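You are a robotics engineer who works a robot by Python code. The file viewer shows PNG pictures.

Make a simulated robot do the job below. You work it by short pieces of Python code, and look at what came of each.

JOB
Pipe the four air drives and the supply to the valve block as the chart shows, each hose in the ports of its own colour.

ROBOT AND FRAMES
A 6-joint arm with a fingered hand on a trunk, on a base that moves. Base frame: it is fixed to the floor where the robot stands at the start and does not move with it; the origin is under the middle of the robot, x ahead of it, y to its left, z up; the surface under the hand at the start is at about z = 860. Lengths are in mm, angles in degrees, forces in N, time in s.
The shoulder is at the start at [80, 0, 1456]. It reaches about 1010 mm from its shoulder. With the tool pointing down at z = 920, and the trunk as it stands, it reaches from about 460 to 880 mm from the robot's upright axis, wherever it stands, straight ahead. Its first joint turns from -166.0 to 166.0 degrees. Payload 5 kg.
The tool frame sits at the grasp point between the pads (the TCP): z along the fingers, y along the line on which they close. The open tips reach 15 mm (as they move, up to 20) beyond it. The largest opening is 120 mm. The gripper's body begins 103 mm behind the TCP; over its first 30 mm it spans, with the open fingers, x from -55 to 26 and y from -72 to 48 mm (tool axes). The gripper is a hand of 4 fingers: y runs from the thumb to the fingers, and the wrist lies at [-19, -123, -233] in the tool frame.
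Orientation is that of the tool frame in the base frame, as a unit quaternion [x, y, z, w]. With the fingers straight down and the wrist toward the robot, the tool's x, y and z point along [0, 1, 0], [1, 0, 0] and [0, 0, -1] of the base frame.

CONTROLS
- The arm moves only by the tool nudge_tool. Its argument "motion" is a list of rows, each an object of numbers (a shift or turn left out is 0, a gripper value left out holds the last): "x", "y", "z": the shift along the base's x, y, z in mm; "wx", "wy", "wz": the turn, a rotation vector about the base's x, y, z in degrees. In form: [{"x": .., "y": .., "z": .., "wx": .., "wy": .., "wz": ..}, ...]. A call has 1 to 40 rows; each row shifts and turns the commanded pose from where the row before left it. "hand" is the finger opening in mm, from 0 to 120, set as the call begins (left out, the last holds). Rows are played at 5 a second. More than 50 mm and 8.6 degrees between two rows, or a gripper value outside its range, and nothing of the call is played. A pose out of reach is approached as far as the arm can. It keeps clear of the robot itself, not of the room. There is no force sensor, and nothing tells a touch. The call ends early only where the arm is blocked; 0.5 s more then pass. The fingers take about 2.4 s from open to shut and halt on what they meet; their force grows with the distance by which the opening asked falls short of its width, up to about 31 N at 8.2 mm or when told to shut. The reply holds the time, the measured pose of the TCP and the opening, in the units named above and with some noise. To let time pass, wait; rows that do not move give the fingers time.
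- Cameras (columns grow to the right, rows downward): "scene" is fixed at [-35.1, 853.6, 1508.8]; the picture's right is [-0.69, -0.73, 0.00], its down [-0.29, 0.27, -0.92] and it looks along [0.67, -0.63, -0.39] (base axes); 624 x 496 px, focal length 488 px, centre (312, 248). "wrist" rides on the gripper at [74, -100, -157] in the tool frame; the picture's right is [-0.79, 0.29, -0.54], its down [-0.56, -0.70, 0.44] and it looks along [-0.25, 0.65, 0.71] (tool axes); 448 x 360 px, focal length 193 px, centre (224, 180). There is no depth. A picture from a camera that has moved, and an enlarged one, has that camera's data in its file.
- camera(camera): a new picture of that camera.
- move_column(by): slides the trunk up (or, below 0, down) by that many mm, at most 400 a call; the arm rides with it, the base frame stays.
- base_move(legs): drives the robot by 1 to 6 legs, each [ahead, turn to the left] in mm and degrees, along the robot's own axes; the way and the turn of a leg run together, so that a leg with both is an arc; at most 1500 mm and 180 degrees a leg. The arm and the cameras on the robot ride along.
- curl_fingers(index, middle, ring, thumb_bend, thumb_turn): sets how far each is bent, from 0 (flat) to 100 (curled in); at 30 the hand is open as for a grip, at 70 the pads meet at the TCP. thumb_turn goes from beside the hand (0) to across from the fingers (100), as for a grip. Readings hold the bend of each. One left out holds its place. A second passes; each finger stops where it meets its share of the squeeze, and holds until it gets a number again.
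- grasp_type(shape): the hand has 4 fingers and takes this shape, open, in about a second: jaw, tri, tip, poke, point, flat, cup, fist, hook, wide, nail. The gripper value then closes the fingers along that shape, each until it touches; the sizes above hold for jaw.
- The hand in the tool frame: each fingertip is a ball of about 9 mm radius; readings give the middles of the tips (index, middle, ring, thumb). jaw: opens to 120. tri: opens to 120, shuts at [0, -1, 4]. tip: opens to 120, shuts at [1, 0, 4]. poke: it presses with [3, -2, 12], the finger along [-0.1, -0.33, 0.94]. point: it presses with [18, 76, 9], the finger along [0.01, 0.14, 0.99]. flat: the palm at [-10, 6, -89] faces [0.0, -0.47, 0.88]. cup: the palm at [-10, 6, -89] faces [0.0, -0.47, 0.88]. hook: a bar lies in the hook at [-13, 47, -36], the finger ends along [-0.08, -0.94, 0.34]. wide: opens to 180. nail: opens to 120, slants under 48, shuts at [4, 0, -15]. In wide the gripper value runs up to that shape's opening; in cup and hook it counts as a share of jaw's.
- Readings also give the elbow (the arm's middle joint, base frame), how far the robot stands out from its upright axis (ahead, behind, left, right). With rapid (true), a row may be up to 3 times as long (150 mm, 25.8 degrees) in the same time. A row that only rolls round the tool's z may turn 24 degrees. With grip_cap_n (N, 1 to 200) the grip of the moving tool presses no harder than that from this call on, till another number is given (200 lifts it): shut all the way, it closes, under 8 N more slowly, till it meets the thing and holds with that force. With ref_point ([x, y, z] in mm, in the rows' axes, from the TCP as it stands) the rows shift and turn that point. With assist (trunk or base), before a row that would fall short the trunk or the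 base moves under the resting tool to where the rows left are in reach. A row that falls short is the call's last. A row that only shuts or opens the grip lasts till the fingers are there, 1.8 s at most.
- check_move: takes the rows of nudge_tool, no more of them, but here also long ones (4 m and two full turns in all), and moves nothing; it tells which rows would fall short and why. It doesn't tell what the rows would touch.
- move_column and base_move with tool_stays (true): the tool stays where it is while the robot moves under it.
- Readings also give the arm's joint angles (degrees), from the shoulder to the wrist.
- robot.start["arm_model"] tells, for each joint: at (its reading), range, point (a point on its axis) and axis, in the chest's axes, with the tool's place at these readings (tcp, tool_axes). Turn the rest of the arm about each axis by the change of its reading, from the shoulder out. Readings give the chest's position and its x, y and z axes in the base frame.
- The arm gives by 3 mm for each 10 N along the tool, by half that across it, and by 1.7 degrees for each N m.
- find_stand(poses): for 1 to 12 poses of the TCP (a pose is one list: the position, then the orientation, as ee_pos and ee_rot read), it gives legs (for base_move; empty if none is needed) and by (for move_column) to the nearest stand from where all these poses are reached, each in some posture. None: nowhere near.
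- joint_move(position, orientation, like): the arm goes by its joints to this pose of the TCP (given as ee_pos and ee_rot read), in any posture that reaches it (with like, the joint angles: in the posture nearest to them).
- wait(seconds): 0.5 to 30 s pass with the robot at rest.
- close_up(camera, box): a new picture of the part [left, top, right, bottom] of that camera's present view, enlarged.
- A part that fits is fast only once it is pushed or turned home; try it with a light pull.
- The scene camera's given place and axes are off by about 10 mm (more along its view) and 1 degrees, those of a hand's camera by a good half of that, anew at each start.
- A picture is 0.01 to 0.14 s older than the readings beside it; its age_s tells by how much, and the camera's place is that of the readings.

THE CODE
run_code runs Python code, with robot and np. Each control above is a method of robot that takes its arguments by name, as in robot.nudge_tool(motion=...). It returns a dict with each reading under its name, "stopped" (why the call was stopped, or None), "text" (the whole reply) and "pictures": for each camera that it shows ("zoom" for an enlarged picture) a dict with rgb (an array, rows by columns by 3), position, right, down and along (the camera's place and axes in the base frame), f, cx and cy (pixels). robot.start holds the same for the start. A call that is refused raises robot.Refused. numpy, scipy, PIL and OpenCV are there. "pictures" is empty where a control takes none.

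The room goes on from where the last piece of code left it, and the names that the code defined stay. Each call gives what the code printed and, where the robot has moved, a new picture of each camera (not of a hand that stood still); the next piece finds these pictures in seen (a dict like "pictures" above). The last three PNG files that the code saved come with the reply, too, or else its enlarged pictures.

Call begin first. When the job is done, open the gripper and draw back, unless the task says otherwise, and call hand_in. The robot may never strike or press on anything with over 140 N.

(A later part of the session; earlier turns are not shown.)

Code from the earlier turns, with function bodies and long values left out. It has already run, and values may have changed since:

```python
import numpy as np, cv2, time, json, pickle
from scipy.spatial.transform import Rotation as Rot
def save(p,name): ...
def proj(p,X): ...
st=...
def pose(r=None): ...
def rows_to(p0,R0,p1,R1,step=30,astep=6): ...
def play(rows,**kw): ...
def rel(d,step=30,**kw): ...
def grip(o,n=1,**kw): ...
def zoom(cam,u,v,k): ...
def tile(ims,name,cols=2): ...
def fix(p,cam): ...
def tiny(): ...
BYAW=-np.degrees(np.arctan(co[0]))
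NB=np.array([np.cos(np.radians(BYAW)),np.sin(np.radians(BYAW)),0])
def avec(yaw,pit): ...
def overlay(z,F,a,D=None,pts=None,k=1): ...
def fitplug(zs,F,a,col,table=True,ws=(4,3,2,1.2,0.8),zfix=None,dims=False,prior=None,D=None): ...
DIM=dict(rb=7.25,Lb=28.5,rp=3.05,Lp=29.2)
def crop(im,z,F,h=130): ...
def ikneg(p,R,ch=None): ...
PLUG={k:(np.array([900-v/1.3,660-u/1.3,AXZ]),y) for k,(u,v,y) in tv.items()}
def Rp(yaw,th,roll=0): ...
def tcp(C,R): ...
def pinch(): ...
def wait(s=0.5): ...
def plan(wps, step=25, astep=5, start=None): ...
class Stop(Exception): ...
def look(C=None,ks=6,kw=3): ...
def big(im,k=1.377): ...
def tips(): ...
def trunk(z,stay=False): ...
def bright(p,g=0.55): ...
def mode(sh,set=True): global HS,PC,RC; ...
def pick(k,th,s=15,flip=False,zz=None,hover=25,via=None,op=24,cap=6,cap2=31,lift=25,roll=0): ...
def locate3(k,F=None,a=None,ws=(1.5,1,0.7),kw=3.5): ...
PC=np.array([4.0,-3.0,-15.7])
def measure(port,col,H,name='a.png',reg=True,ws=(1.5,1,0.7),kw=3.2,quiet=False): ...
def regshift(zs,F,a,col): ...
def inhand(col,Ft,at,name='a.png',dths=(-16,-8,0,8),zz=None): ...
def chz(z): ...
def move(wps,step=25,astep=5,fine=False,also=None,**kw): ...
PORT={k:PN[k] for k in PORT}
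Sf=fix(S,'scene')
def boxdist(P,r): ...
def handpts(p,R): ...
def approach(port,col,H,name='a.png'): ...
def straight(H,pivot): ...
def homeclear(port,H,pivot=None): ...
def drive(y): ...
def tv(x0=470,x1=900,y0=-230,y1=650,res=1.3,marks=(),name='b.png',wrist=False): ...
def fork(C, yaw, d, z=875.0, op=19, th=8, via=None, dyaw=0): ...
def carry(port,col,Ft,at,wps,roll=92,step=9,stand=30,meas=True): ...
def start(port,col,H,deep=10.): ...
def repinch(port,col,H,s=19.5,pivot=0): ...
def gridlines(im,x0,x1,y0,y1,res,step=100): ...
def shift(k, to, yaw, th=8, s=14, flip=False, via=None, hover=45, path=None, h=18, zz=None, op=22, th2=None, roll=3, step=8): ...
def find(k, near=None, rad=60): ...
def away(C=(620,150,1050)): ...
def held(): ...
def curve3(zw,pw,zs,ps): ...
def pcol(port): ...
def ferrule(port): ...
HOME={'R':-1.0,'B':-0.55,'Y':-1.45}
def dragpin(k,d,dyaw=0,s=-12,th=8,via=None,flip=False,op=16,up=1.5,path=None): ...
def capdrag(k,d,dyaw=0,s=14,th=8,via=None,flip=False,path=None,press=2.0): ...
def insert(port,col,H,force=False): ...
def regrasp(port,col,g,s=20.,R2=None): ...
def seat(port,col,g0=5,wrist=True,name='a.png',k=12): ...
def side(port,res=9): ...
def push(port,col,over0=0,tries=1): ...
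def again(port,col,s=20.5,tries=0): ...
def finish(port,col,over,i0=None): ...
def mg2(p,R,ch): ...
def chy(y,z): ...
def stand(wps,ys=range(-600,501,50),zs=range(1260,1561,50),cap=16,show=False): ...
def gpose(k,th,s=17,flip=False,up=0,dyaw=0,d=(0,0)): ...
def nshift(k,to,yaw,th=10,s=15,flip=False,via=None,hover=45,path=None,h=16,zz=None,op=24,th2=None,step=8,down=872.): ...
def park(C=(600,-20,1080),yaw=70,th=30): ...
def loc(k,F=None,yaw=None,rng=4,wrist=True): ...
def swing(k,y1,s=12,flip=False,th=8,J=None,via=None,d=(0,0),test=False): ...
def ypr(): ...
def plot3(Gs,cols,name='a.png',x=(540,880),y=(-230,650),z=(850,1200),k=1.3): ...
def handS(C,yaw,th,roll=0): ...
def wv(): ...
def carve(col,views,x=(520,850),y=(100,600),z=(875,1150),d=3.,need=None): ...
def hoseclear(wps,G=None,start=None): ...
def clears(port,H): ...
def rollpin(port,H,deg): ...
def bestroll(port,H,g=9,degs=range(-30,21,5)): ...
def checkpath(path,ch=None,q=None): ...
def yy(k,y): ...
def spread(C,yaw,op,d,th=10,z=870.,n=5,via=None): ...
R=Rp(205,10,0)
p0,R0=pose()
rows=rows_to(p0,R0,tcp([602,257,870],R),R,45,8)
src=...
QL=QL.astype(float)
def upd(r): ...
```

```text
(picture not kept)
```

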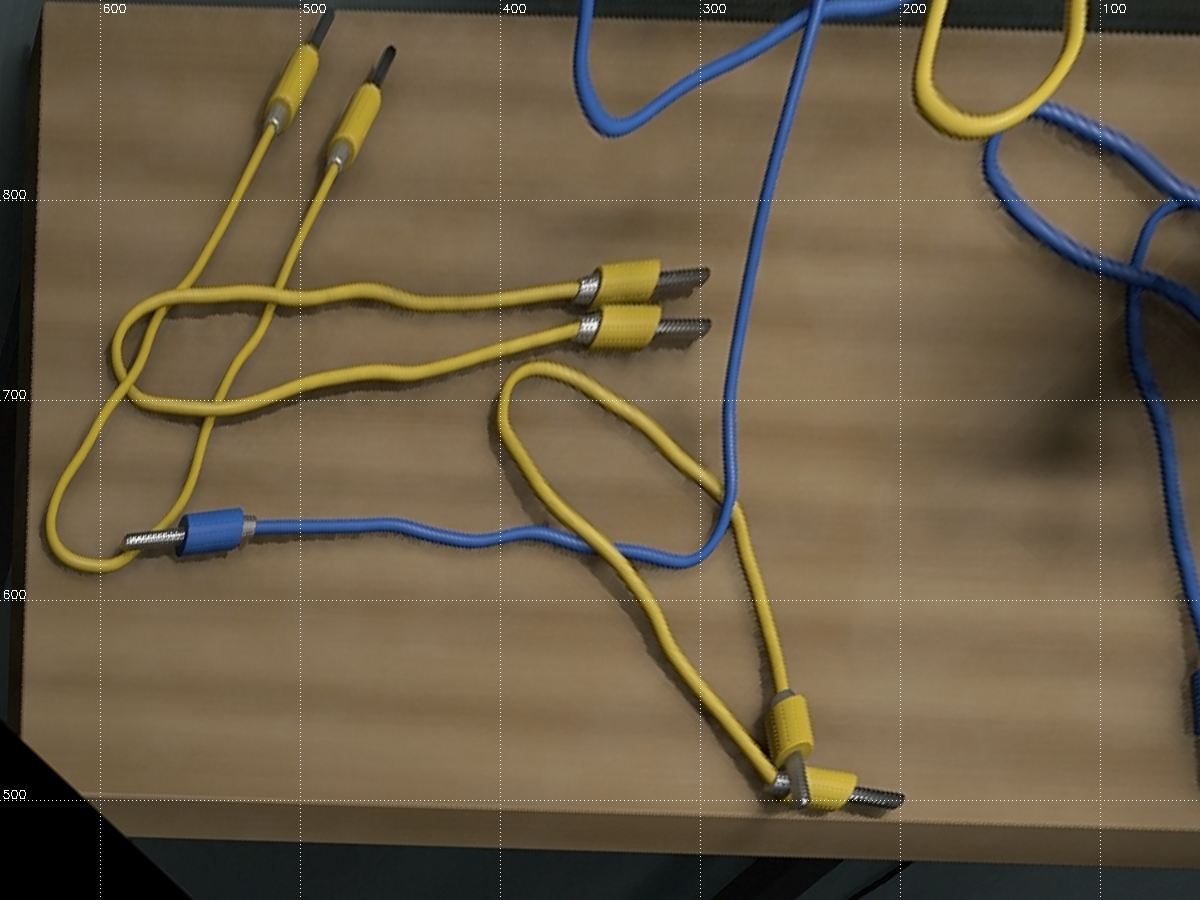

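```python
tiny()
mode('nail');move([([560,215,950],180,25,0)])
F,a,ims=locate3('Y4a',F=[522,258,873],a=avec(182,11));tile(ims,'a.png');yy('Y4a',180)
C=F-17*a;print(C,stand([(C,PLUG['Y4a'][1],30,-4),(C+[0,0,50],PLUG['Y4a'][1],30,-4),(np.array([590,170,990.]),100,20,15),(PORT['V2B']-NB*20,BYAW,18,90)],show=True))
```

```text
Y4a [513.3 262.1 873.5] [179.5   9.9] centre [527.3 262.  871.1] {'n': [81, 71], 'N': [84, 72], 'med': [0.1, 0.12]}
[(-350, 1260, 7), (-300, 1310, 10), (-250, 1360, 13), (-200, 1410, 14), (-150, 1410, 14), (-100, 1410, 9), (-50, 1410, 5), (0, 1410, 1), (-46, 1410, 5)]
[530.1 262.  870.6] (-150, 1410, 14.8)
at 1640 s; pictures: scene, wrist, t.png, a.png
```

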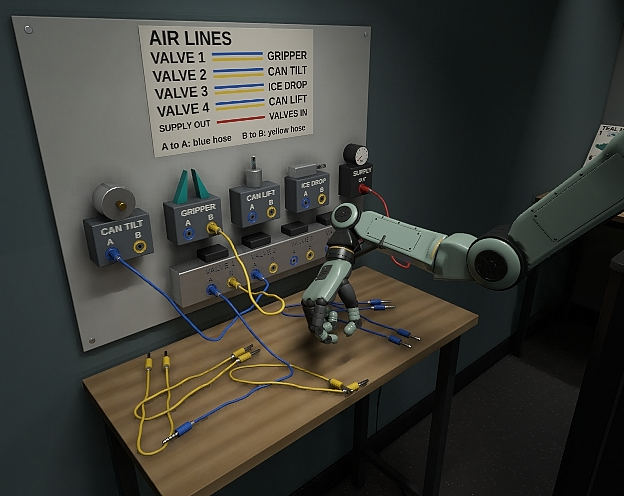

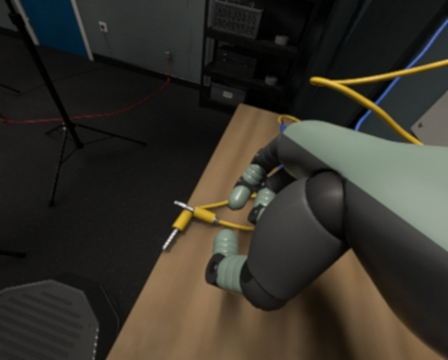

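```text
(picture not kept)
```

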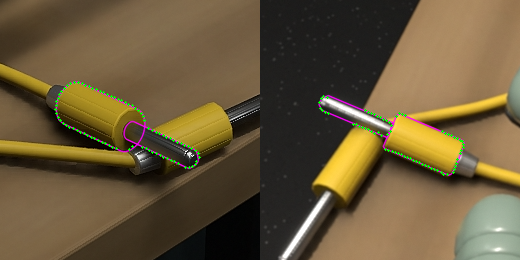

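```python
tiny()
drive(-150);trunk(1410,True)
Ft,at=pick('Y4a',30,s=19.5,zz=871.8,op=21,roll=-3,lift=18)
a=avec(PLUG['Y4a'][1],9.9);R=pose()[1];at=R.inv().apply(a);Ft=PC+19.5*at+R.inv().apply([0,0,-3.])
Ft,at=inhand('Y',Ft,at,dths=(-8,0,8))
```

```text
base [73.6, -151.3, 1474.9] 88.4 None
pick err [ 1.8 -0.2  1. ] open 9.7 idx [5.8, 12.0, -15.3] thumb [3.0, -16.1, -17.3]
open 7.5 idx [4.6, 10.6, -15.3] thumb [2.9, -14.7, -17.3]
F [512.8 261.  890.8] dir [-174.9   11.8] th/side [18.1 -7.4] grip s -20.6 off [-0.9  0.1  2.7] [53, 65] [60, 71]
at 1655 s; pictures: scene, wrist, t.png, a.png
```

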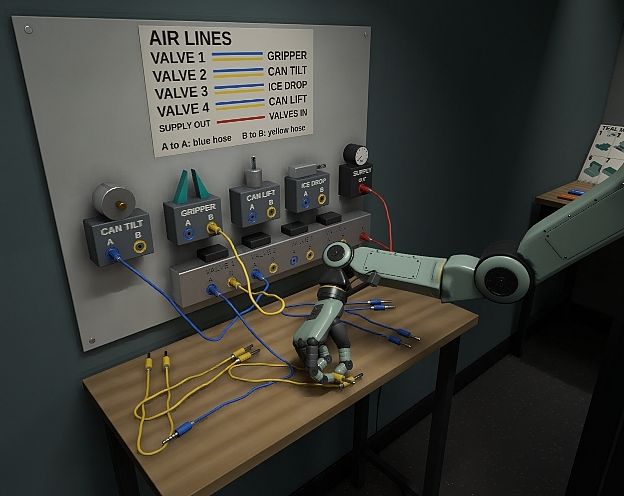

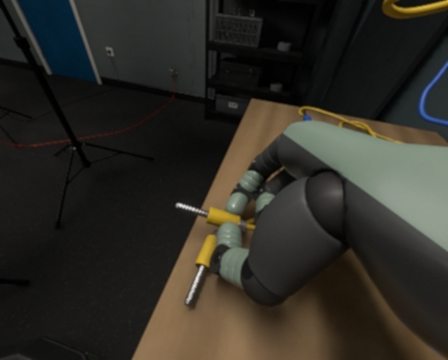

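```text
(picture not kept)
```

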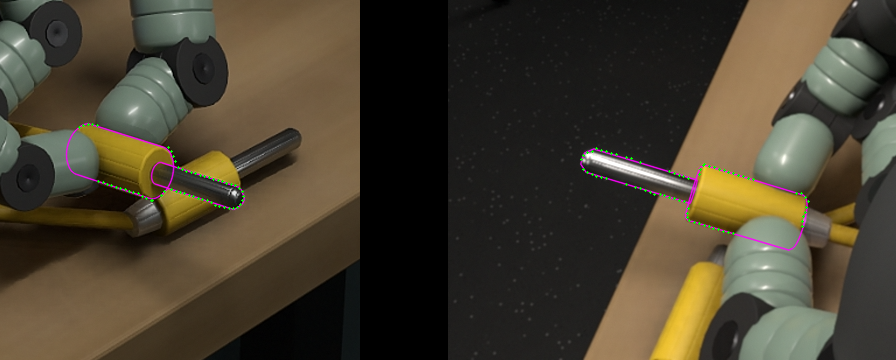

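```python
tiny()
move([([570,220,935],175,24,0)],step=9,astep=3);drive(-50)
H=carry('V2B','Y',Ft,at,[([605,160,995],100,15),([680,125,1020],25,65)],roll=90)
```

```text
base [75.6, -49.8, 1410.4] 88.2 None
trunk 1530 margin 13.1
open 7.1 idx [4.6, 10.6, -15.3] thumb [2.9, -14.7, -17.3]
V2B tip(n,l,z) [-27.2   3.1   0.1] dir [-1.1  3.9] th/side [16.9 -6.7] s -23.1 off [-0.7  2.6  3.4] d [-0.2  0.1  0.1] hole True True [59, 77] [60, 78]
at 1680 s; pictures: scene, wrist, t.png, a.png
```

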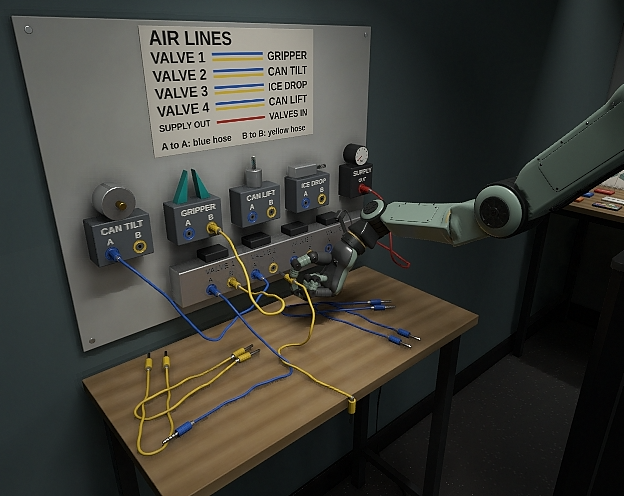

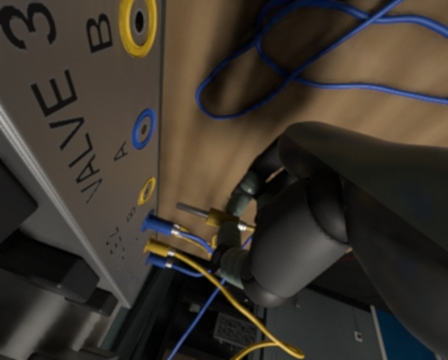

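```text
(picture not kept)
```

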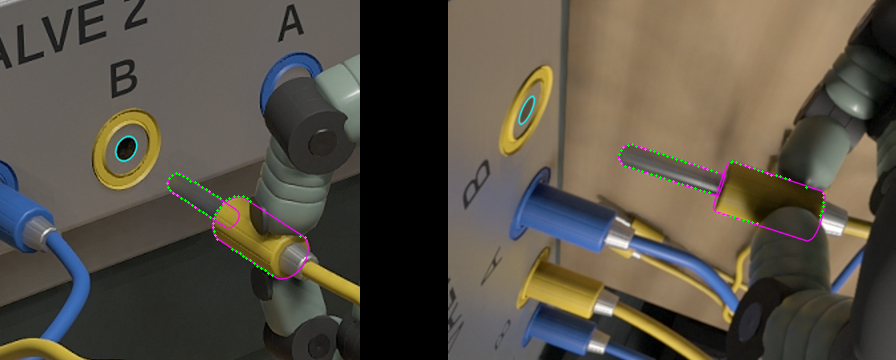

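```python
tiny()
trunk(1450,True)
H=approach('V2B','Y',H);clears('V2B',H);print(bestroll('V2B',H,9,range(-10,11,2)))
```

```text
V2B tip(n,l,z) [-2.8 -0.6 -0.8] dir [ 0.2 -0.2] th/side [17.3 -6.6] s -23.1 off [-0.9  1.3  3.3] d [-0.6 -0.2 -0.5] hole True True [58, 70] [58, 72]
V2B tip(n,l,z) [-1.2 -0.4  0.5] dir [ 0.3 -0.2] th/side [17.4 -6.6] s -23.6 off [-1.   1.5  3.9] d [-0.2 -0.1 -0.3] hole True True [59, 68] [60, 68]
clear (-2.1, 9.0)
[(19, -1, 29), (12, -2, 22), (0, -2, 10)] [(0, -3.6), (4, -3.3), (8, 1.4), (12, 10.0), (16, 19.9)] [ 93.8  41.4  47.6  49.5 -82.8 102.6]
[(-10, -24), (-8, -24), (-6, -19), (-4, -13), (-2, -8), (0, -2), (2, -2), (4, -8), (6, -13), (8, -16), (10, -16)]
at 1686 s; pictures: scene, wrist, t.png, a.png
```

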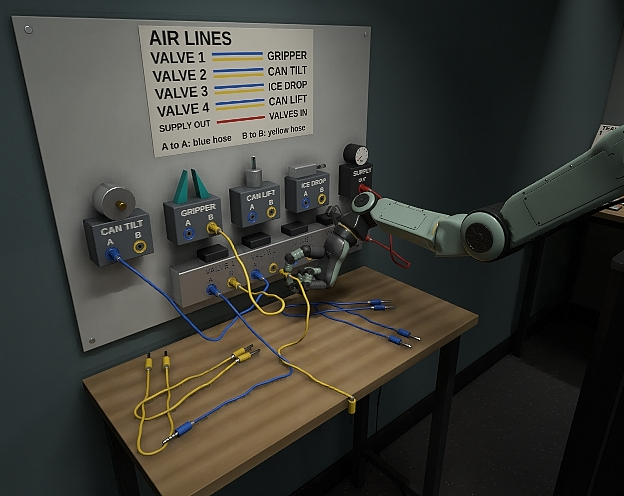

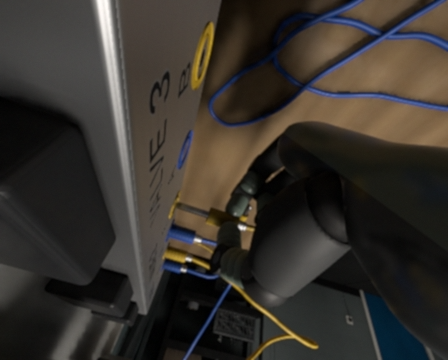

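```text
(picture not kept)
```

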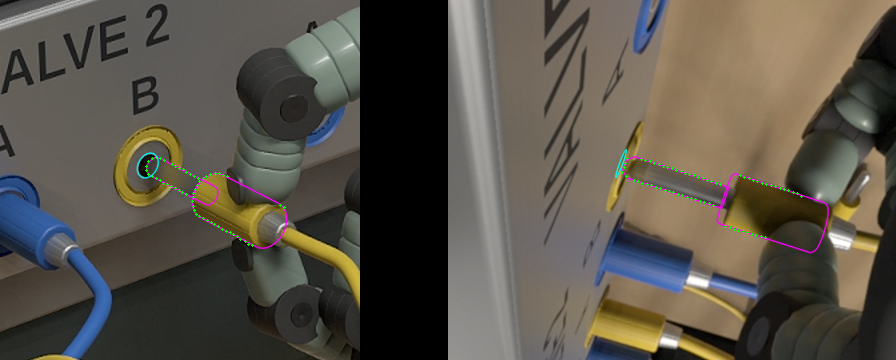

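```python
tiny()
rollpin('V2B',H,1);H=measure('V2B','Y',H,dths=(0,),name=None)
src='''
def start(port,col,H,deep=11.5,maxover=7.5):
    if np.hypot(*H['T'][1:])>1.5 or min(H['info']['n'])<25: raise Stop('not lined up')
    hm=HOME[col];st.H=H;g0=DIM['Lp']-H['T'][0];cum=g0-19;rel(NB*cum,step=2);wait();g=seat(port,col,19,name=None);st.i0=st.ims[0]
    if g>23: tile(st.ims,'a.png');rel(-NB*cum,step=3);wait();raise Stop('pin did not enter')
    for i in range(4):
        over=cum-(g0-g)
        if g<deep+1.3 or over>maxover: break
        d=float(np.clip(min(g-deep+max(2.5-over,0),g-deep+5.5-over),1.5,6));rel(NB*d,step=1.5);cum+=d;wait();g=seat(port,col,max(g-d+2,1),name=None,wrist=False)
    st.over=cum-(g0-g);st.g=g;print('over %.1f'%st.over,end=' ');tips()
    if g>15.5: seat(port,col,g);raise Stop('shallow')
def repivot(port,col,H,pv):
    rel(-NB*min(st.over,2.5));grip(23,3);wait();g=seat(port,col,st.g,name=None,wrist=False)
    if g>st.g+4: seat(port,col,g);raise Stop('slid out')
    regrasp(port,col,g,s=20.5,R2=pose()[1]*Rot.from_rotvec(straight(H,pv)));st.e=None
def insert(port,col,H,force=False,lined=False):
    if not lined: H=approach(port,col,H,name=None)
    c=homeclear(port,H);s0=(PC-H['F'])@H['a'];off=H['F']+s0*H['a']-PC
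    cs=bestroll(port,H,11,[0])[0][1]
    if cs<-1.5: clears(port,H);print(bestroll(port,H,11,range(-30,11,2)));raise Stop('camera too near for the start')
    start(port,col,H)
    if c[0]>=6 and c[1]>=1.5 and not force and np.hypot(off[0],off[2])<5.5 and s0<-16 and st.over<6 and st.r['opening']>4.5: push(port,col,st.over)
    else:
        pv=next((v for v in range(0,25,2) if homeclear(port,H,v)[0]>=8),24);print('repinch, pivot',pv)
        repivot(port,col,H,pv);push(port,col)
'''
open('libD.py','a').write(src);exec(src)
insert('V2B','Y',H,lined=True)
```

```text
V2B tip(n,l,z) [-2.1 -0.2  0.4] dir [ 0.1 -0.4] th/side [17.2 -6.5] s -22.1 off [-0.5  1.9  2.3] d [-0.2  0.2  0.2] hole True True [59, 76] [60, 76]
out 20.6 q3.6 pn -42.1; out 15.7 q3.7 pn -36.1; out 12.3 q3.7 pn -32.5; over 1.8 open 6.8 idx [4.6, 10.6, -15.3] thumb [1.5, -14.3, -17.4]
repinch, pivot 12
out 11.3 q3.7 pn -32.4; in port: gap 10.5 dir [-0.6 -0.4] [29, 54]
open 5.6 idx [4.8, 10.9, -15.5] thumb [2.2, -15.6, -17.2]
out 11.3 q3.7 pn -31.5; clearance at home: camera 10 fingers 9
out 10.8 q3.5 pn -27.4; out 3.2 q3.5 pn -20.5; out 0.7 q3.5 pn -16.9; over 11.9
out -0.4 q3.6 pn -19.4; out -0.2 q3.7 pn -57.8; DONE ['IN', 'SO', 'V1A', 'V1B', 'GB', 'V2A', 'TA', 'V2B']
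at 1714 s; pictures: scene, wrist, t.png, a.png
```

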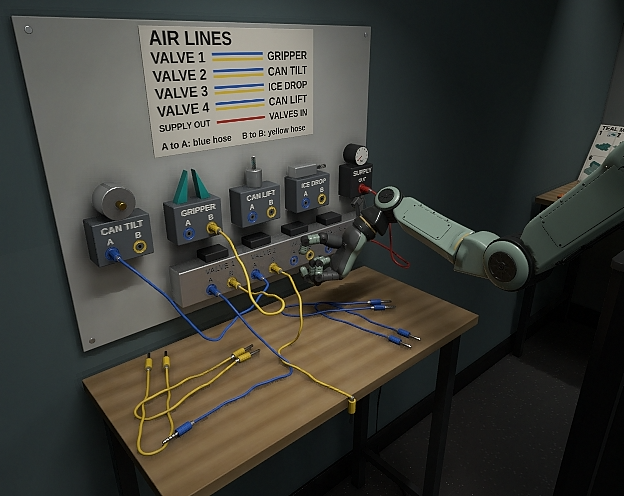

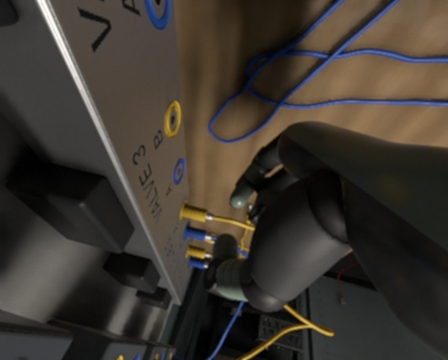

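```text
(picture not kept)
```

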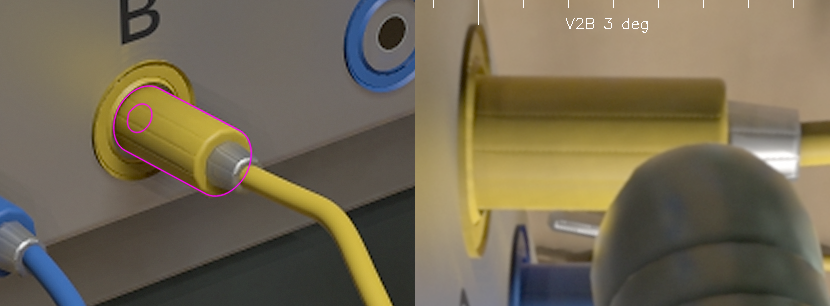

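```python
tiny()
move([([730,80,1050],5,27,80),([600,60,1040],55,28,15),([490,200,1000],80,28,0)],step=30,astep=7)
tv(430,900,50,650,2.0)
z=zoom('scene',*proj(Sf,[600,280,890]),3);save(big(bright(z,0.7),1.6),'a.png')
```

```text
trunk 1560 margin 20.1
at 1723 s; pictures: scene, wrist, t.png, b.png, a.png
```

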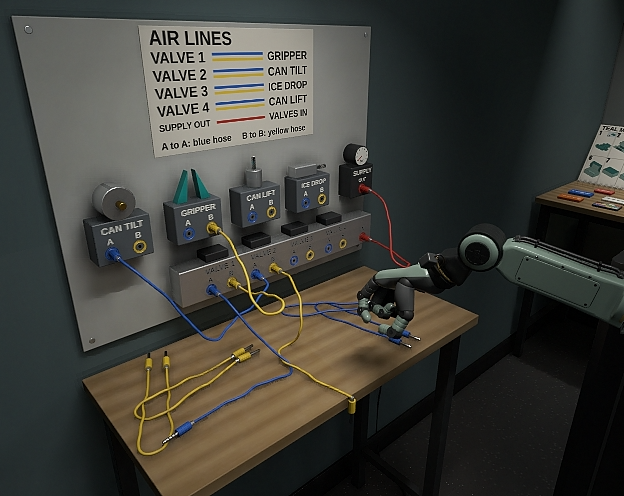

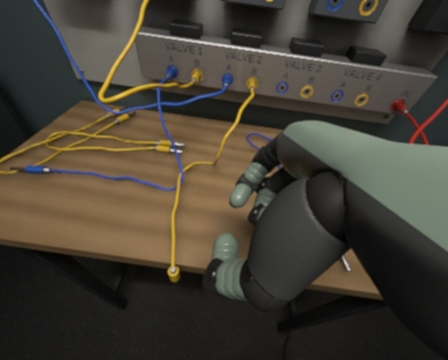

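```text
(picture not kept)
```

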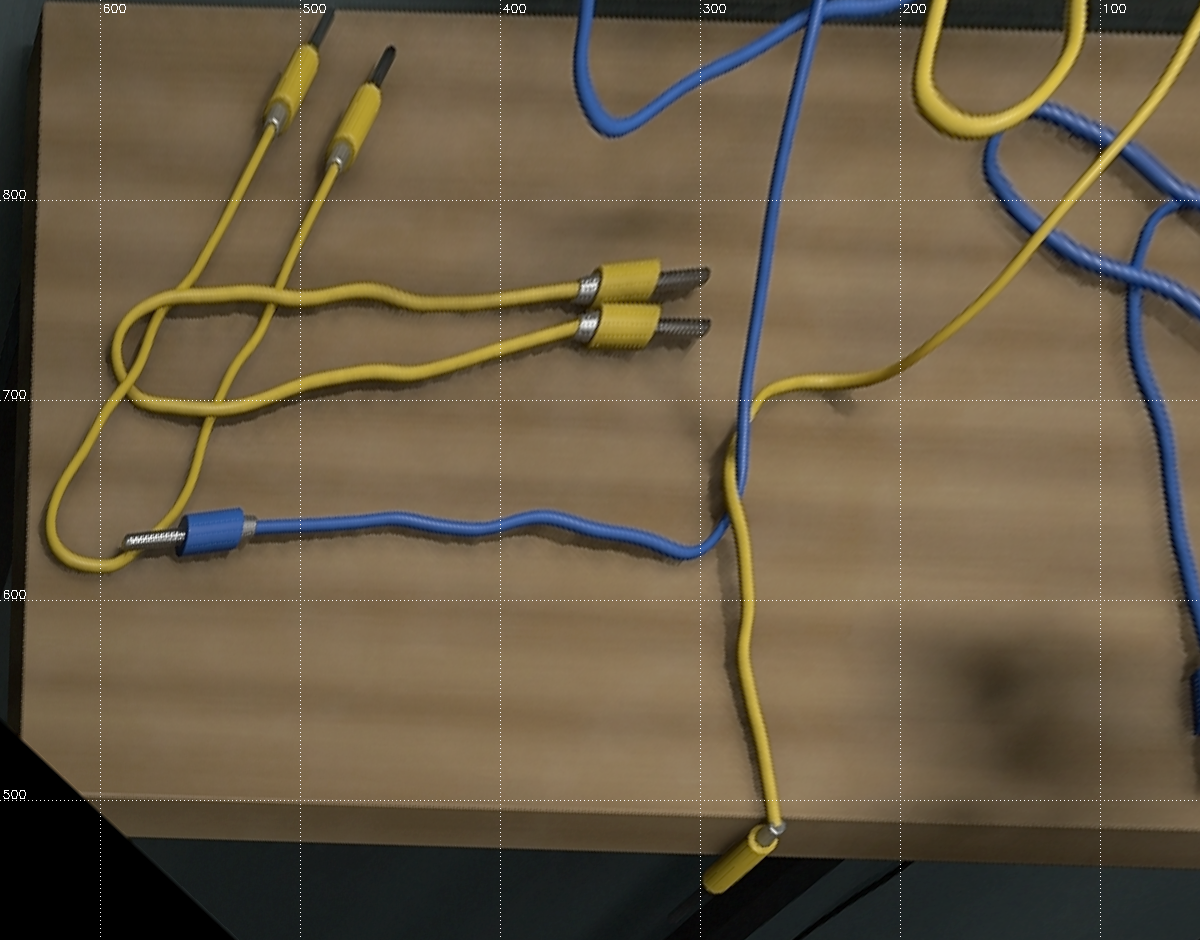

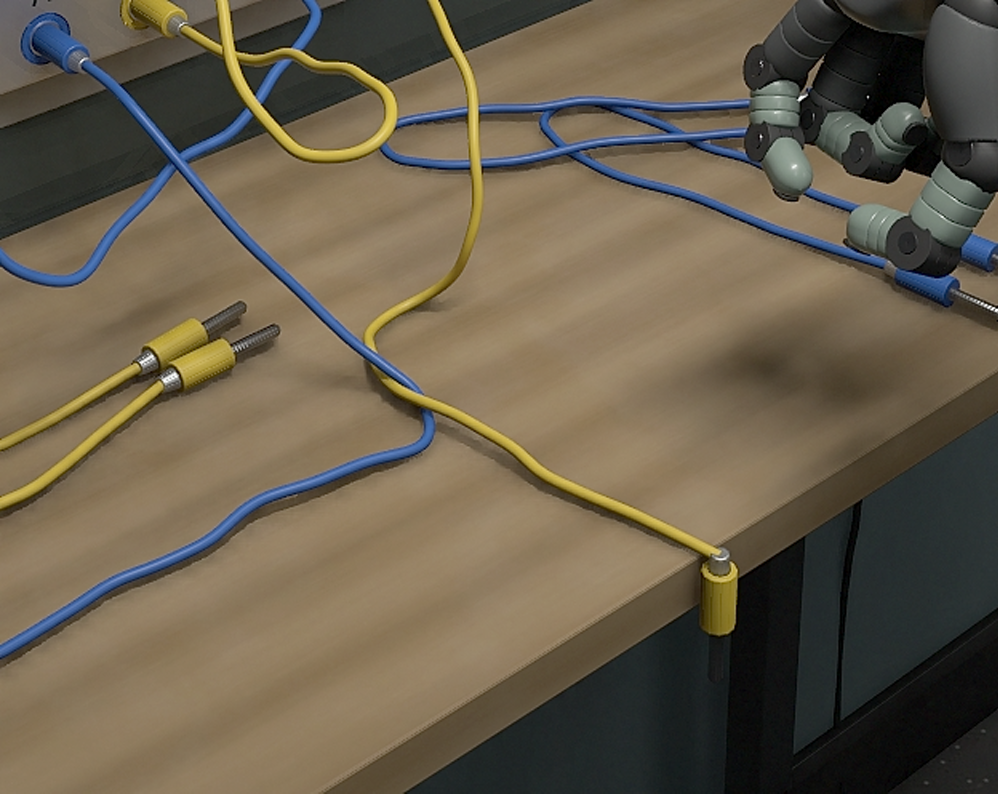

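```python
tiny()
z=fix(zoom('scene',*proj(Sf,[484,263,845]),10),'scene');Wf=wv();zw=fix(zoom('wrist',*proj(Wf,[484,263,850]),5),'wrist')
dn=np.array([0.001,0,-1.]);F,_=regshift([z,zw],np.array([483,264,830.]),dn,'Y');print(F)
tile([crop(overlay(z,F,dn,None,None),z,F,180),overlay(zw,F,dn,None,None)],'a.png')
C=F+[0,0,17]
print(stand([(C,180,-65,0),(C+[-50,0,25],180,-65,0),(C+[10,0,70],180,-30,0),(C+[10,30,80],170,25,0)],show=True,ys=range(-650,301,50),zs=range(1110,1561,50)))
```

```text
[487.1 261.  828. ]
[(-450, 1110, 14), (-400, 1210, 26), (-350, 1310, 29), (-300, 1410, 30), (-250, 1460, 31), (-200, 1460, 30), (-150, 1460, 25), (-100, 1460, 20), (-50, 1460, 16), (0, 1460, 11), (50, 1460, 7), (100, 1460, 3), (-48, 1460, 15)]
(-50, 1460, 16.0)
at 1723 s; pictures: t.png, a.png
```

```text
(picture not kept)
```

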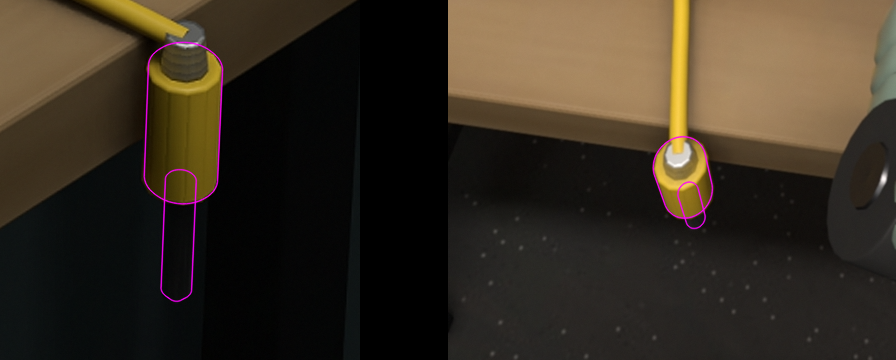

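```python
tiny()
src='''
def cm(wps):
    p0,R0=pose();rows=[]
    for p,R in plan(wps,45,8): rows+=rows_to(p0,R0,p,R,49,8.5);p0,R0=p,R
    return robot.check_move(motion=[{k:float(v) for k,v in r.items()} for r in rows[:40]])['text'].splitlines()[0]
'''
open('libD.py','a').write(src);exec(src)
move([([470,200,980],120,20,0)]);drive(-200);trunk(1460,True)
wp=[([440,240,940],165,0,0),([430,261,880],178,-45,0),([435,261,850],178,-64,0)]
print(cm(wp),checkpath(plan(wp)))
move(wp)
zs=look(F,10,4)
F,_=regshift(zs,F,dn,'Y');F2,a2,info,pts=fitplug(zs,F,avec(0,-88),'Y',table=False,ws=(1.5,1,0.7));print(F,F2,a2,info)
tile([crop(overlay(zs[0],F2,a2,None,pts[0]),zs[0],F,180),overlay(zs[1],F2,a2,None,pts[1])],'a.png')
```

```text
base [71.2, -205.1, 1557.4] 88.7 None
every row is in reach {'m': 33.6, 'j': 20.0, 'cz': 38, 'cx': 295, 'q': array([ 59.4,   2.8, 113.4,  16.4, -77.1,   5.1])}
[487.7 260.3 827.4] [487.6 260.3 827.1] [ 0.  0. -1.] {'n': [59, 59], 'N': [67, 75], 'med': [0.15, 0.16]}
at 1738 s; pictures: scene, wrist, t.png, a.png
```

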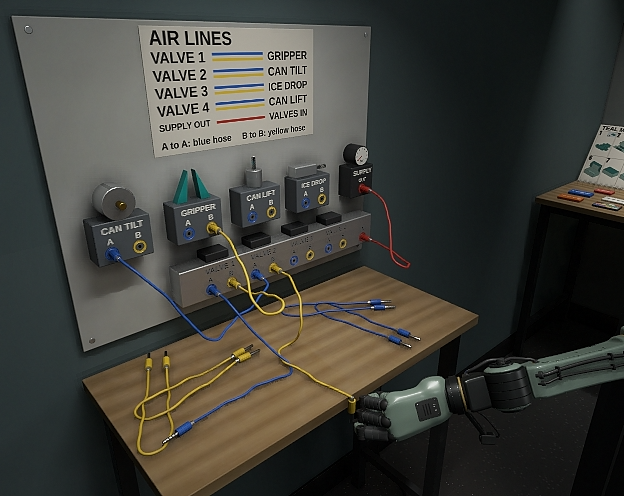

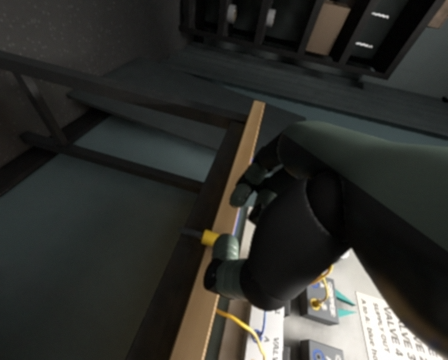

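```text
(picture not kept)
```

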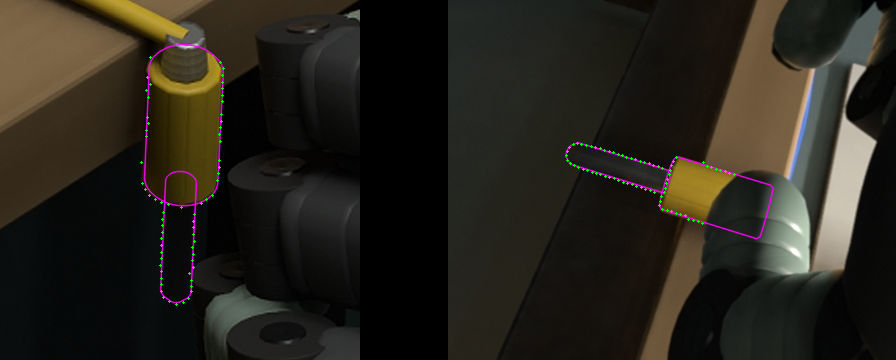

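```python
tiny()
C=F2+[-1.7,0,18];grip(24,2)
rel(C+[-13,0,0]-pinch(),step=8);wait();d=C-pinch();rel([0,d[1],d[2]]);rel([d[0],0,0],step=3);wait();print('err',pinch()-C)
p,R=pose();at=R.inv().apply([0,0,-1.]);Ft=R.inv().apply(F2-p)
grip(0,3,grip_cap_n=6);tips();grip(0,3,grip_cap_n=31);rel([-6,0,8],step=4);rel([0,0,25],step=6);wait();tips()
move([([484,262,905],178,-40,0),([490,265,920],175,0,0),([505,270,925],170,24,0)],step=9,astep=3);tips()
Ft,at=inhand('Y',Ft,at,dths=(-8,0,8))
```

```text
err [-1.7  0.6  0.5]
open 9.6 idx [5.4, 12.2, -14.9] thumb [3.5, -17.0, -17.0]
open 6.9 idx [5.8, 11.0, -14.2] thumb [3.3, -15.6, -16.9]
open 6.9 idx [5.8, 11.0, -14.2] thumb [4.1, -16.2, -17.1]
F [489.2 274.  918.3] dir [169.5  -2. ] th/side [26.1 -2.4] grip s -19.0 off [-1.4  0.1  2.8] [56, 61] [58, 69]
at 1757 s; pictures: scene, wrist, t.png, a.png
```

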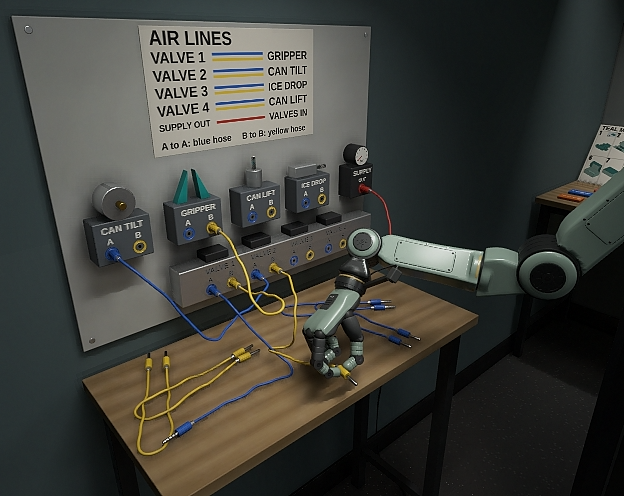

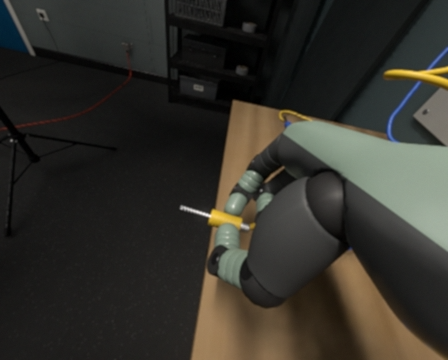

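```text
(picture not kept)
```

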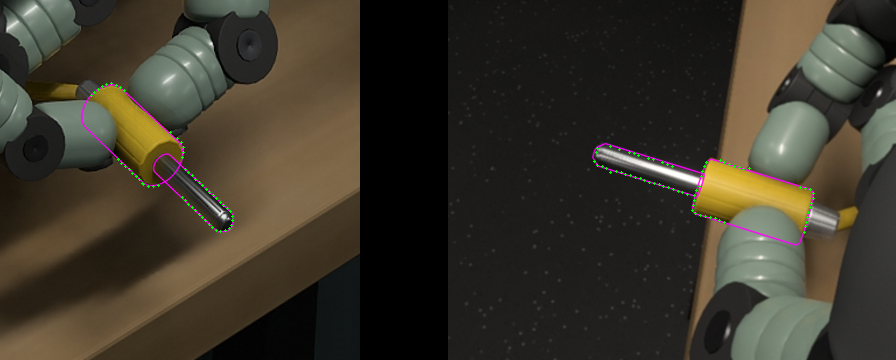

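```python
tiny()
src='''
def poly(P,d=4):
    P=np.array(P,float);return np.vstack([np.linspace(a,b,int(np.linalg.norm(b-a)/d)+2) for a,b in zip(P[:-1],P[1:])])
HOSE=dict(Y1=poly([(848,327,1135),(790,330,1130),(740,345,1095),(680,360,1055),(620,360,1040),(600,340,1035),(630,320,1048),(690,300,1020),(750,295,995),(846,287,990)]),
 B2=poly([(854,541,1135),(815,541,1133),(780,510,1080),(745,420,945),(770,320,945),(790,230,975),(844,221,990)]),
 R=poly([(833,-141,1135),(780,-145,1125),(680,-170,1030),(600,-170,1010),(680,-160,1000),(833,-151,990)]))
def hoseclear(wps,start=None,keys=None):
    o={k:1e9 for k in (keys or HOSE)}
    for p,R in plan(wps,20,6,start):
        P_,r=handpts(p,R);r=r.copy();r[-1]=50
        for k in o: o[k]=min(o[k],round((np.linalg.norm(P_[:,None]-HOSE[k][None],axis=2)-r[:,None]).min()-3))
    return o
def legs(wps):
    s=(pinch(),ypr())
    for w in wps: print(np.round(w[0]),w[1:],hoseclear([w],s));s=(np.array(w[0],float),np.array([w[1],w[2],w[3] if len(w)>3 else 0.],float))
'''
open('libD.py','a').write(src);exec(src)
th=26
wp=[([480,330,915],140,th,0),([500,420,915],115,th,0),([570,490,970],85,th,10),([660,510,1100],40,th,45),(PORT['TB']-NB*78,BYAW,th,64),(PORT['TB']-NB*12,BYAW,th,64)]
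legs(wp);print(stand(wp,show=True))
```

```text
[480 330 915] (140, 26, 0) {'Y1': 67, 'B2': 169, 'R': 262}
[500 420 915] (115, 26, 0) {'Y1': 68, 'B2': 172, 'R': 330}
[570 490 970] (85, 26, 10) {'Y1': 45, 'B2': 114, 'R': 444}
[ 660  510 1100] (40, 26, 45) {'Y1': 30, 'B2': 82, 'R': 555}
[ 775.  489. 1135.] (np.float64(-1.7604767376933141), 26, 64) {'Y1': 60, 'B2': 32, 'R': 528}
[ 841.  487. 1135.] (np.float64(-1.7604767376933141), 26, 64) {'Y1': 60, 'B2': 32, 'R': 515}
[(-50, 1360, 4), (0, 1460, 13), (50, 1510, 16), (100, 1560, 20), (150, 1560, 17), (200, 1560, 15), (250, 1560, 13), (300, 1560, 4)]
(50, 1510, 16.1)
at 1757 s; pictures: t.png
```

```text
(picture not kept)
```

```python
tiny()
move([wp[0]],step=9,astep=3);trunk(1540,True);drive(120);tips()
H=carry('TB','Y',Ft,at,[(w[0],w[1],w[3]) for w in wp[1:4]],roll=66)
```

```text
base [79.6, 114.0, 1535.6] 88.2 None
open 5.4 idx [6.0, 11.3, -14.2] thumb [5.6, -15.6, -15.7]
open 3.9 idx [4.8, 10.6, -12.7] thumb [3.3, -15.8, -15.7]
TB tip(n,l,z) [-30.2   4.4  -0.5] dir [-1.2  2. ] th/side [24.1 -4.1] s -17.8 off [-2.8  2.5  6.8] d [1.1 0.1 0.6] hole True True [33, 72] [33, 81]
at 1783 s; pictures: scene, wrist, t.png, a.png
```

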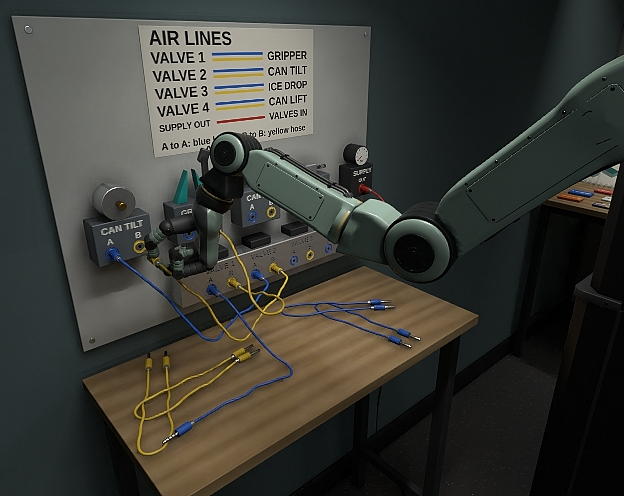

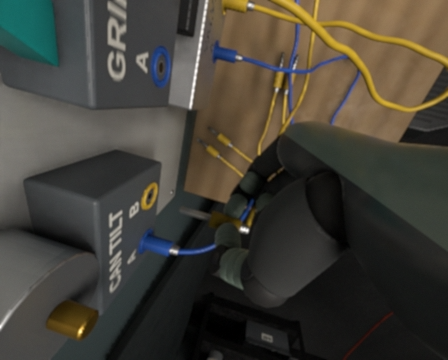

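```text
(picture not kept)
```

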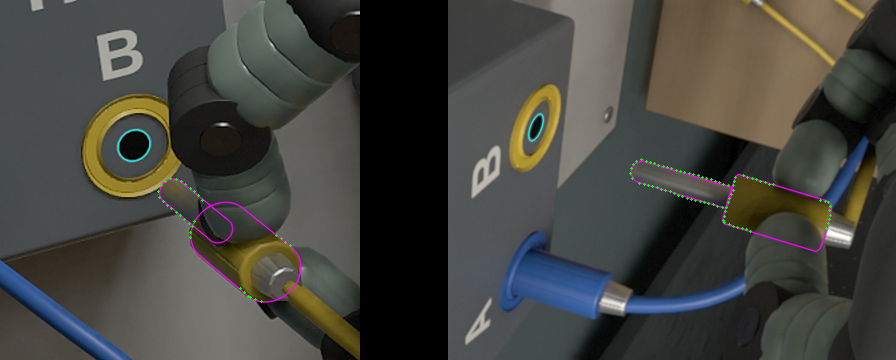

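```python
tiny()
print(bestroll('TB',H,9,range(-10,31,5)))
rollpin('TB',H,10);H=measure('TB','Y',H,dths=(0,),name=None)
H=approach('TB','Y',H);clears('TB',H);print(bestroll('TB',H,9,range(-15,16,5)))
```

```text
[(-10, 46), (-5, 37), (0, 30), (5, 23), (10, 18), (15, 16), (20, 16), (25, 16), (30, 15)]
TB tip(n,l,z) [-28.4   3.1  -3.2] dir [-1.9  1.2] th/side [23.8 -3.7] s -20.0 off [-2.6  1.3  6. ] d [ 0.4 -0.4 -0.2] hole True True [33, 65] [34, 78]
Traceback (most recent call last):
  File "code184", line 4, in <module>
    H=approach('TB','Y',H);clears('TB',H);print(bestroll('TB',H,9,range(-15,16,5)))
Stop: poor fit
at 1786 s; pictures: scene, wrist, t.png, a.png
```

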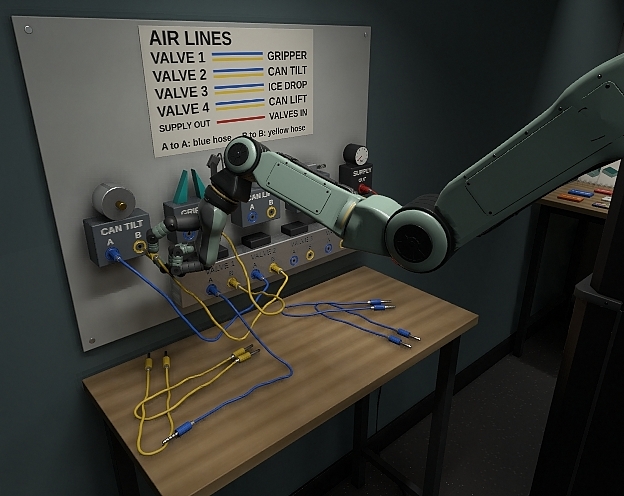

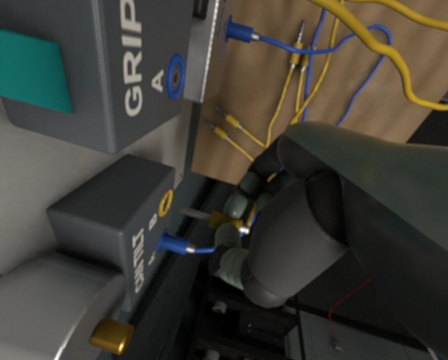

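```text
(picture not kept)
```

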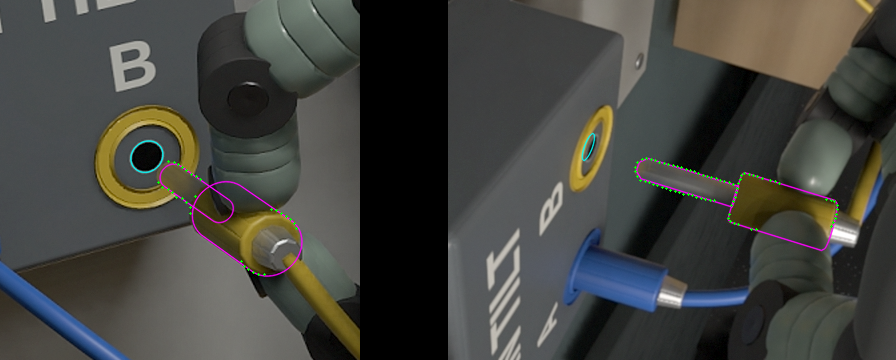

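```python
tiny()
print(H['info'],H['T'],H['d'],hoseclear([(PORT['TB']-NB*15,BYAW,24,87)],start=(PORT['TB']-NB*60,np.array([BYAW,24,87.]))))
H['d']*=0;rollpin('TB',H,10);H=measure('TB','Y',H,dths=(0,),name=None)
H=approach('TB','Y',H);clears('TB',H)
```

```text
{'n': [22, 62], 'N': [31, 76], 'med': [0.13, 0.18]} [-15.7   1.    0.7] [ 0.6 -0.1  0.2] {'Y1': 52, 'B2': 22, 'R': 429}
TB tip(n,l,z) [-15.1   0.3  -0.1] dir [-0.2  0.2] th/side [23.7 -4. ] s -19.2 off [-2.4  0.6  5.5] d [-0.3 -0.3 -0.6] hole True True [38, 61] [38, 75]
TB tip(n,l,z) [-3.2  0.3 -1.7] dir [-0.2  0.2] th/side [23.7 -4. ] s -20.3 off [-2.2  1.4  5.3] d [-0.7  0.3  0. ] hole True True [36, 68] [37, 76]
TB tip(n,l,z) [-1.2  0.3  0.8] dir [-0.1  0.3] th/side [23.8 -4.1] s -20.7 off [-2.5  1.5  6. ] d [-1.2  0.2 -0.2] hole True True [31, 68] [35, 71]
clear (-0.1, 8.9)
[(19, 19, 27), (12, 12, 20), (0, 0, 9)] [(0, 0.1), (4, 11.5), (8, 22.9), (12, 34.1), (16, 45.3)] [ 77.9  38.9  63.7  37.8 -74.9 126.3]
at 1791 s; pictures: scene, wrist, t.png, a.png
```

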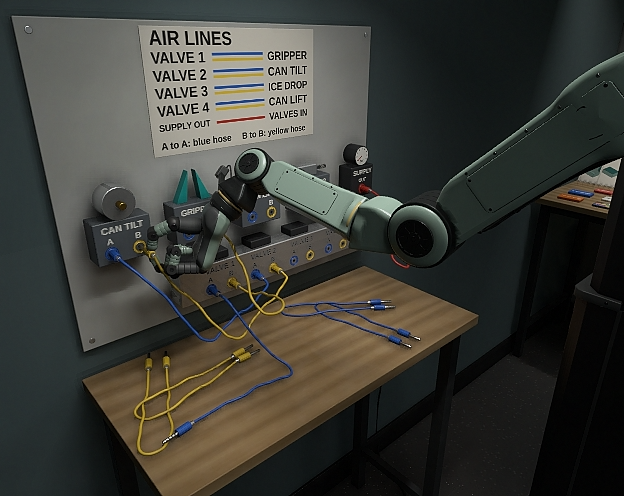

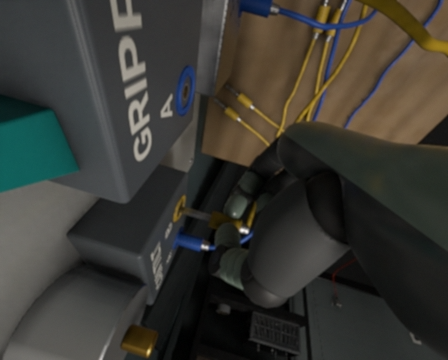

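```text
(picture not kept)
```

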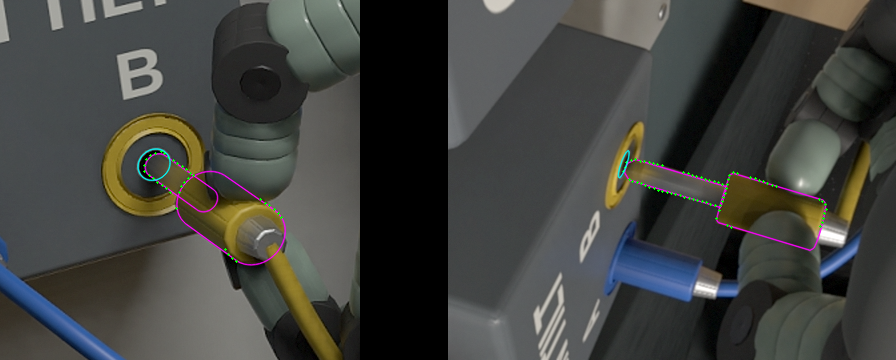

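```python
tiny()
insert('TB','Y',H,lined=True,force=True)
```

```text
out 17.5 q2.0 pn -38.1; Traceback (most recent call last):
  File "code186", line 2, in <module>
    insert('TB','Y',H,lined=True,force=True)
    ~~~~~~^^^^^^^^^^^^^^^^^^^^^^^^^^^^^^^^^^
Stop: ferrule not seen
at 1793 s; pictures: scene, wrist, t.png, a.png
```

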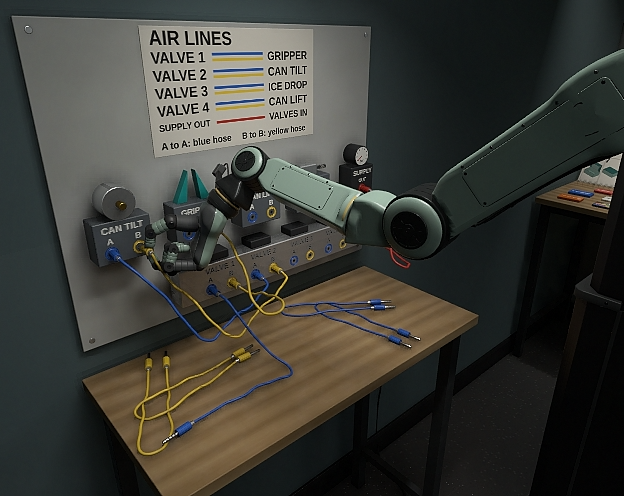

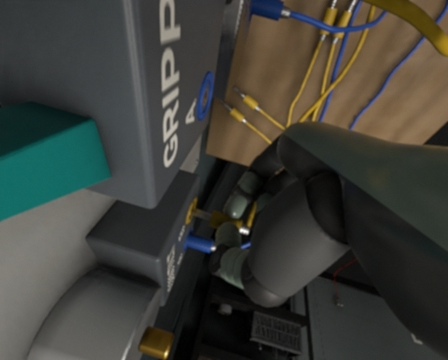

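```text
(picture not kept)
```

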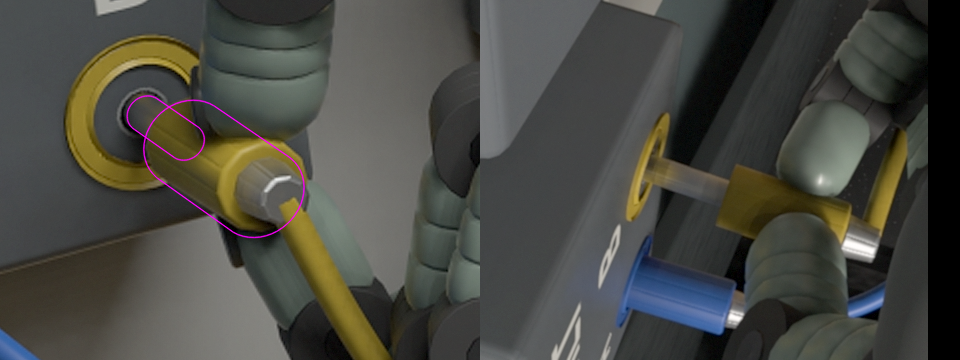

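```python
tiny()
s_=open('libC.py').read();i=s_.rindex('def seat(port');j=s_.index('def side(');src=s_[i:j].replace('0.8*mean(b0+d+0.5,b0+d+3)','0.8*max(mean(b0+d+0.5,b0+d+3),0.)')
open('libD.py','a').write(src);exec(src)
g0=29-H['T'][0];cum=g0-19;g=seat('TB','Y',18,name=None,wrist=False)
for i in range(3):
    over=cum-(g0-g)
    if g<12.3 or over>7: break
    d=float(np.clip(g-10.5,1.5,5));rel(NB*d,step=1.5);cum+=d;wait();g=seat('TB','Y',g-d+1,name=None,wrist=False)
st.over=max(cum-(g0-g),0);st.g=g;print(st.over);tips()
if g<15:
    repivot('TB','Y',H,4);push('TB','Y')
```

```text
out 17.8 q2.8 pn -38.1; out 15.8 q2.9 pn -36.1; out 11.4 q2.9 pn -30.9; 0
open 1.9 idx [4.8, 10.6, -12.7] thumb [2.5, -14.6, -16.0]
out 14.5 q2.9 pn -31.0; in port: gap 12.8 dir [-1.   0.1] [24, 53]
open 6.6 idx [4.9, 10.5, -15.4] thumb [1.6, -14.5, -17.1]
out 14.0 q2.9 pn -31.9; clearance at home: camera 9 fingers 8
out 12.3 q2.8 pn -27.5; out 4.8 q2.9 pn -20.2; out 2.2 q2.9 pn -17.1; over 12.4
out 1.4 q2.9 pn -15.7; clearance at home: camera 10 fingers 8
out 0.3 q2.9 pn -18.8; over 8.3
out 0.2 q2.9 pn -20.2; out 0.3 q2.9 pn -57.3; DONE ['IN', 'SO', 'V1A', 'V1B', 'GB', 'V2A', 'TA', 'V2B', 'TB']
at 1827 s; pictures: scene, wrist, t.png, a.png
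```

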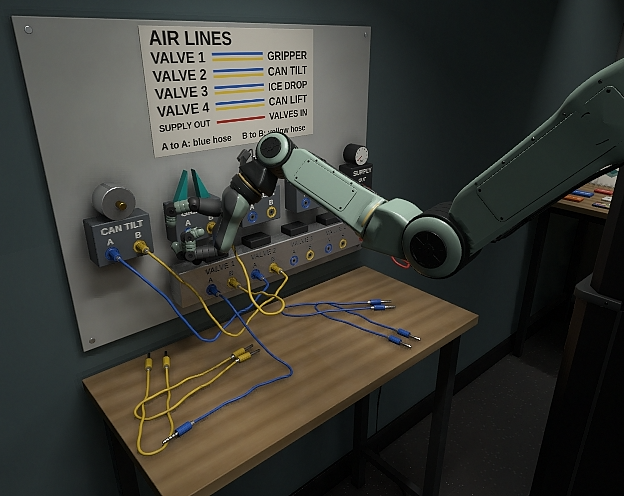

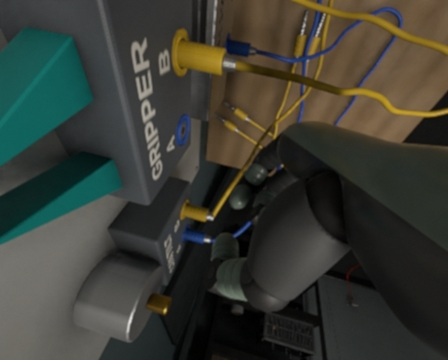

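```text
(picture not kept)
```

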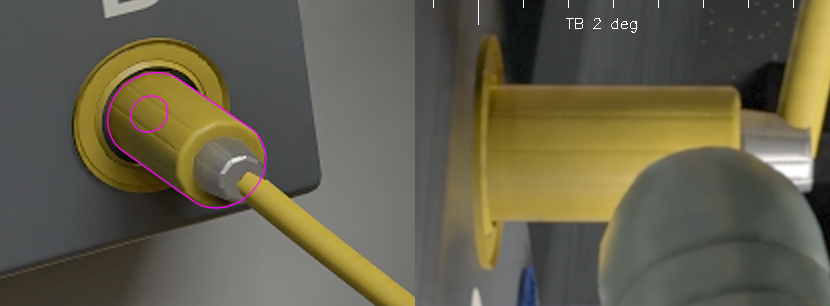

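```python
tiny()
wp=[([700,470,1210],0,30,80),([550,430,1150],30,40,65),([500,420,1040],70,35,15),([530,470,980],90,28,0)]
legs(wp);print(checkpath(plan(wp)))
move(wp,step=30,astep=7)
im1=tv(520,760,400,650,2.4,wrist=True,name=None);im2=tv(520,760,400,650,2.4,name=None);tile([im1,im2],'b.png')
```

```text
[ 700  470 1210] (0, 30, 80) {'Y1': 36, 'B2': 72, 'R': 433}
[ 550  430 1150] (30, 40, 65) {'Y1': 80, 'B2': 127, 'R': 506}
[ 500  420 1040] (70, 35, 15) {'Y1': 48, 'B2': 209, 'R': 491}
[530 470 980] (90, 28, 0) {'Y1': 42, 'B2': 155, 'R': 500}
{'m': 10.3, 'j': 6.0, 'cz': 110, 'cx': 67, 'q': array([  73.8,    8.8,  120.2,   20.3, -104.7,  109.7])}
at 1833 s; pictures: scene, wrist, t.png, b.png
```

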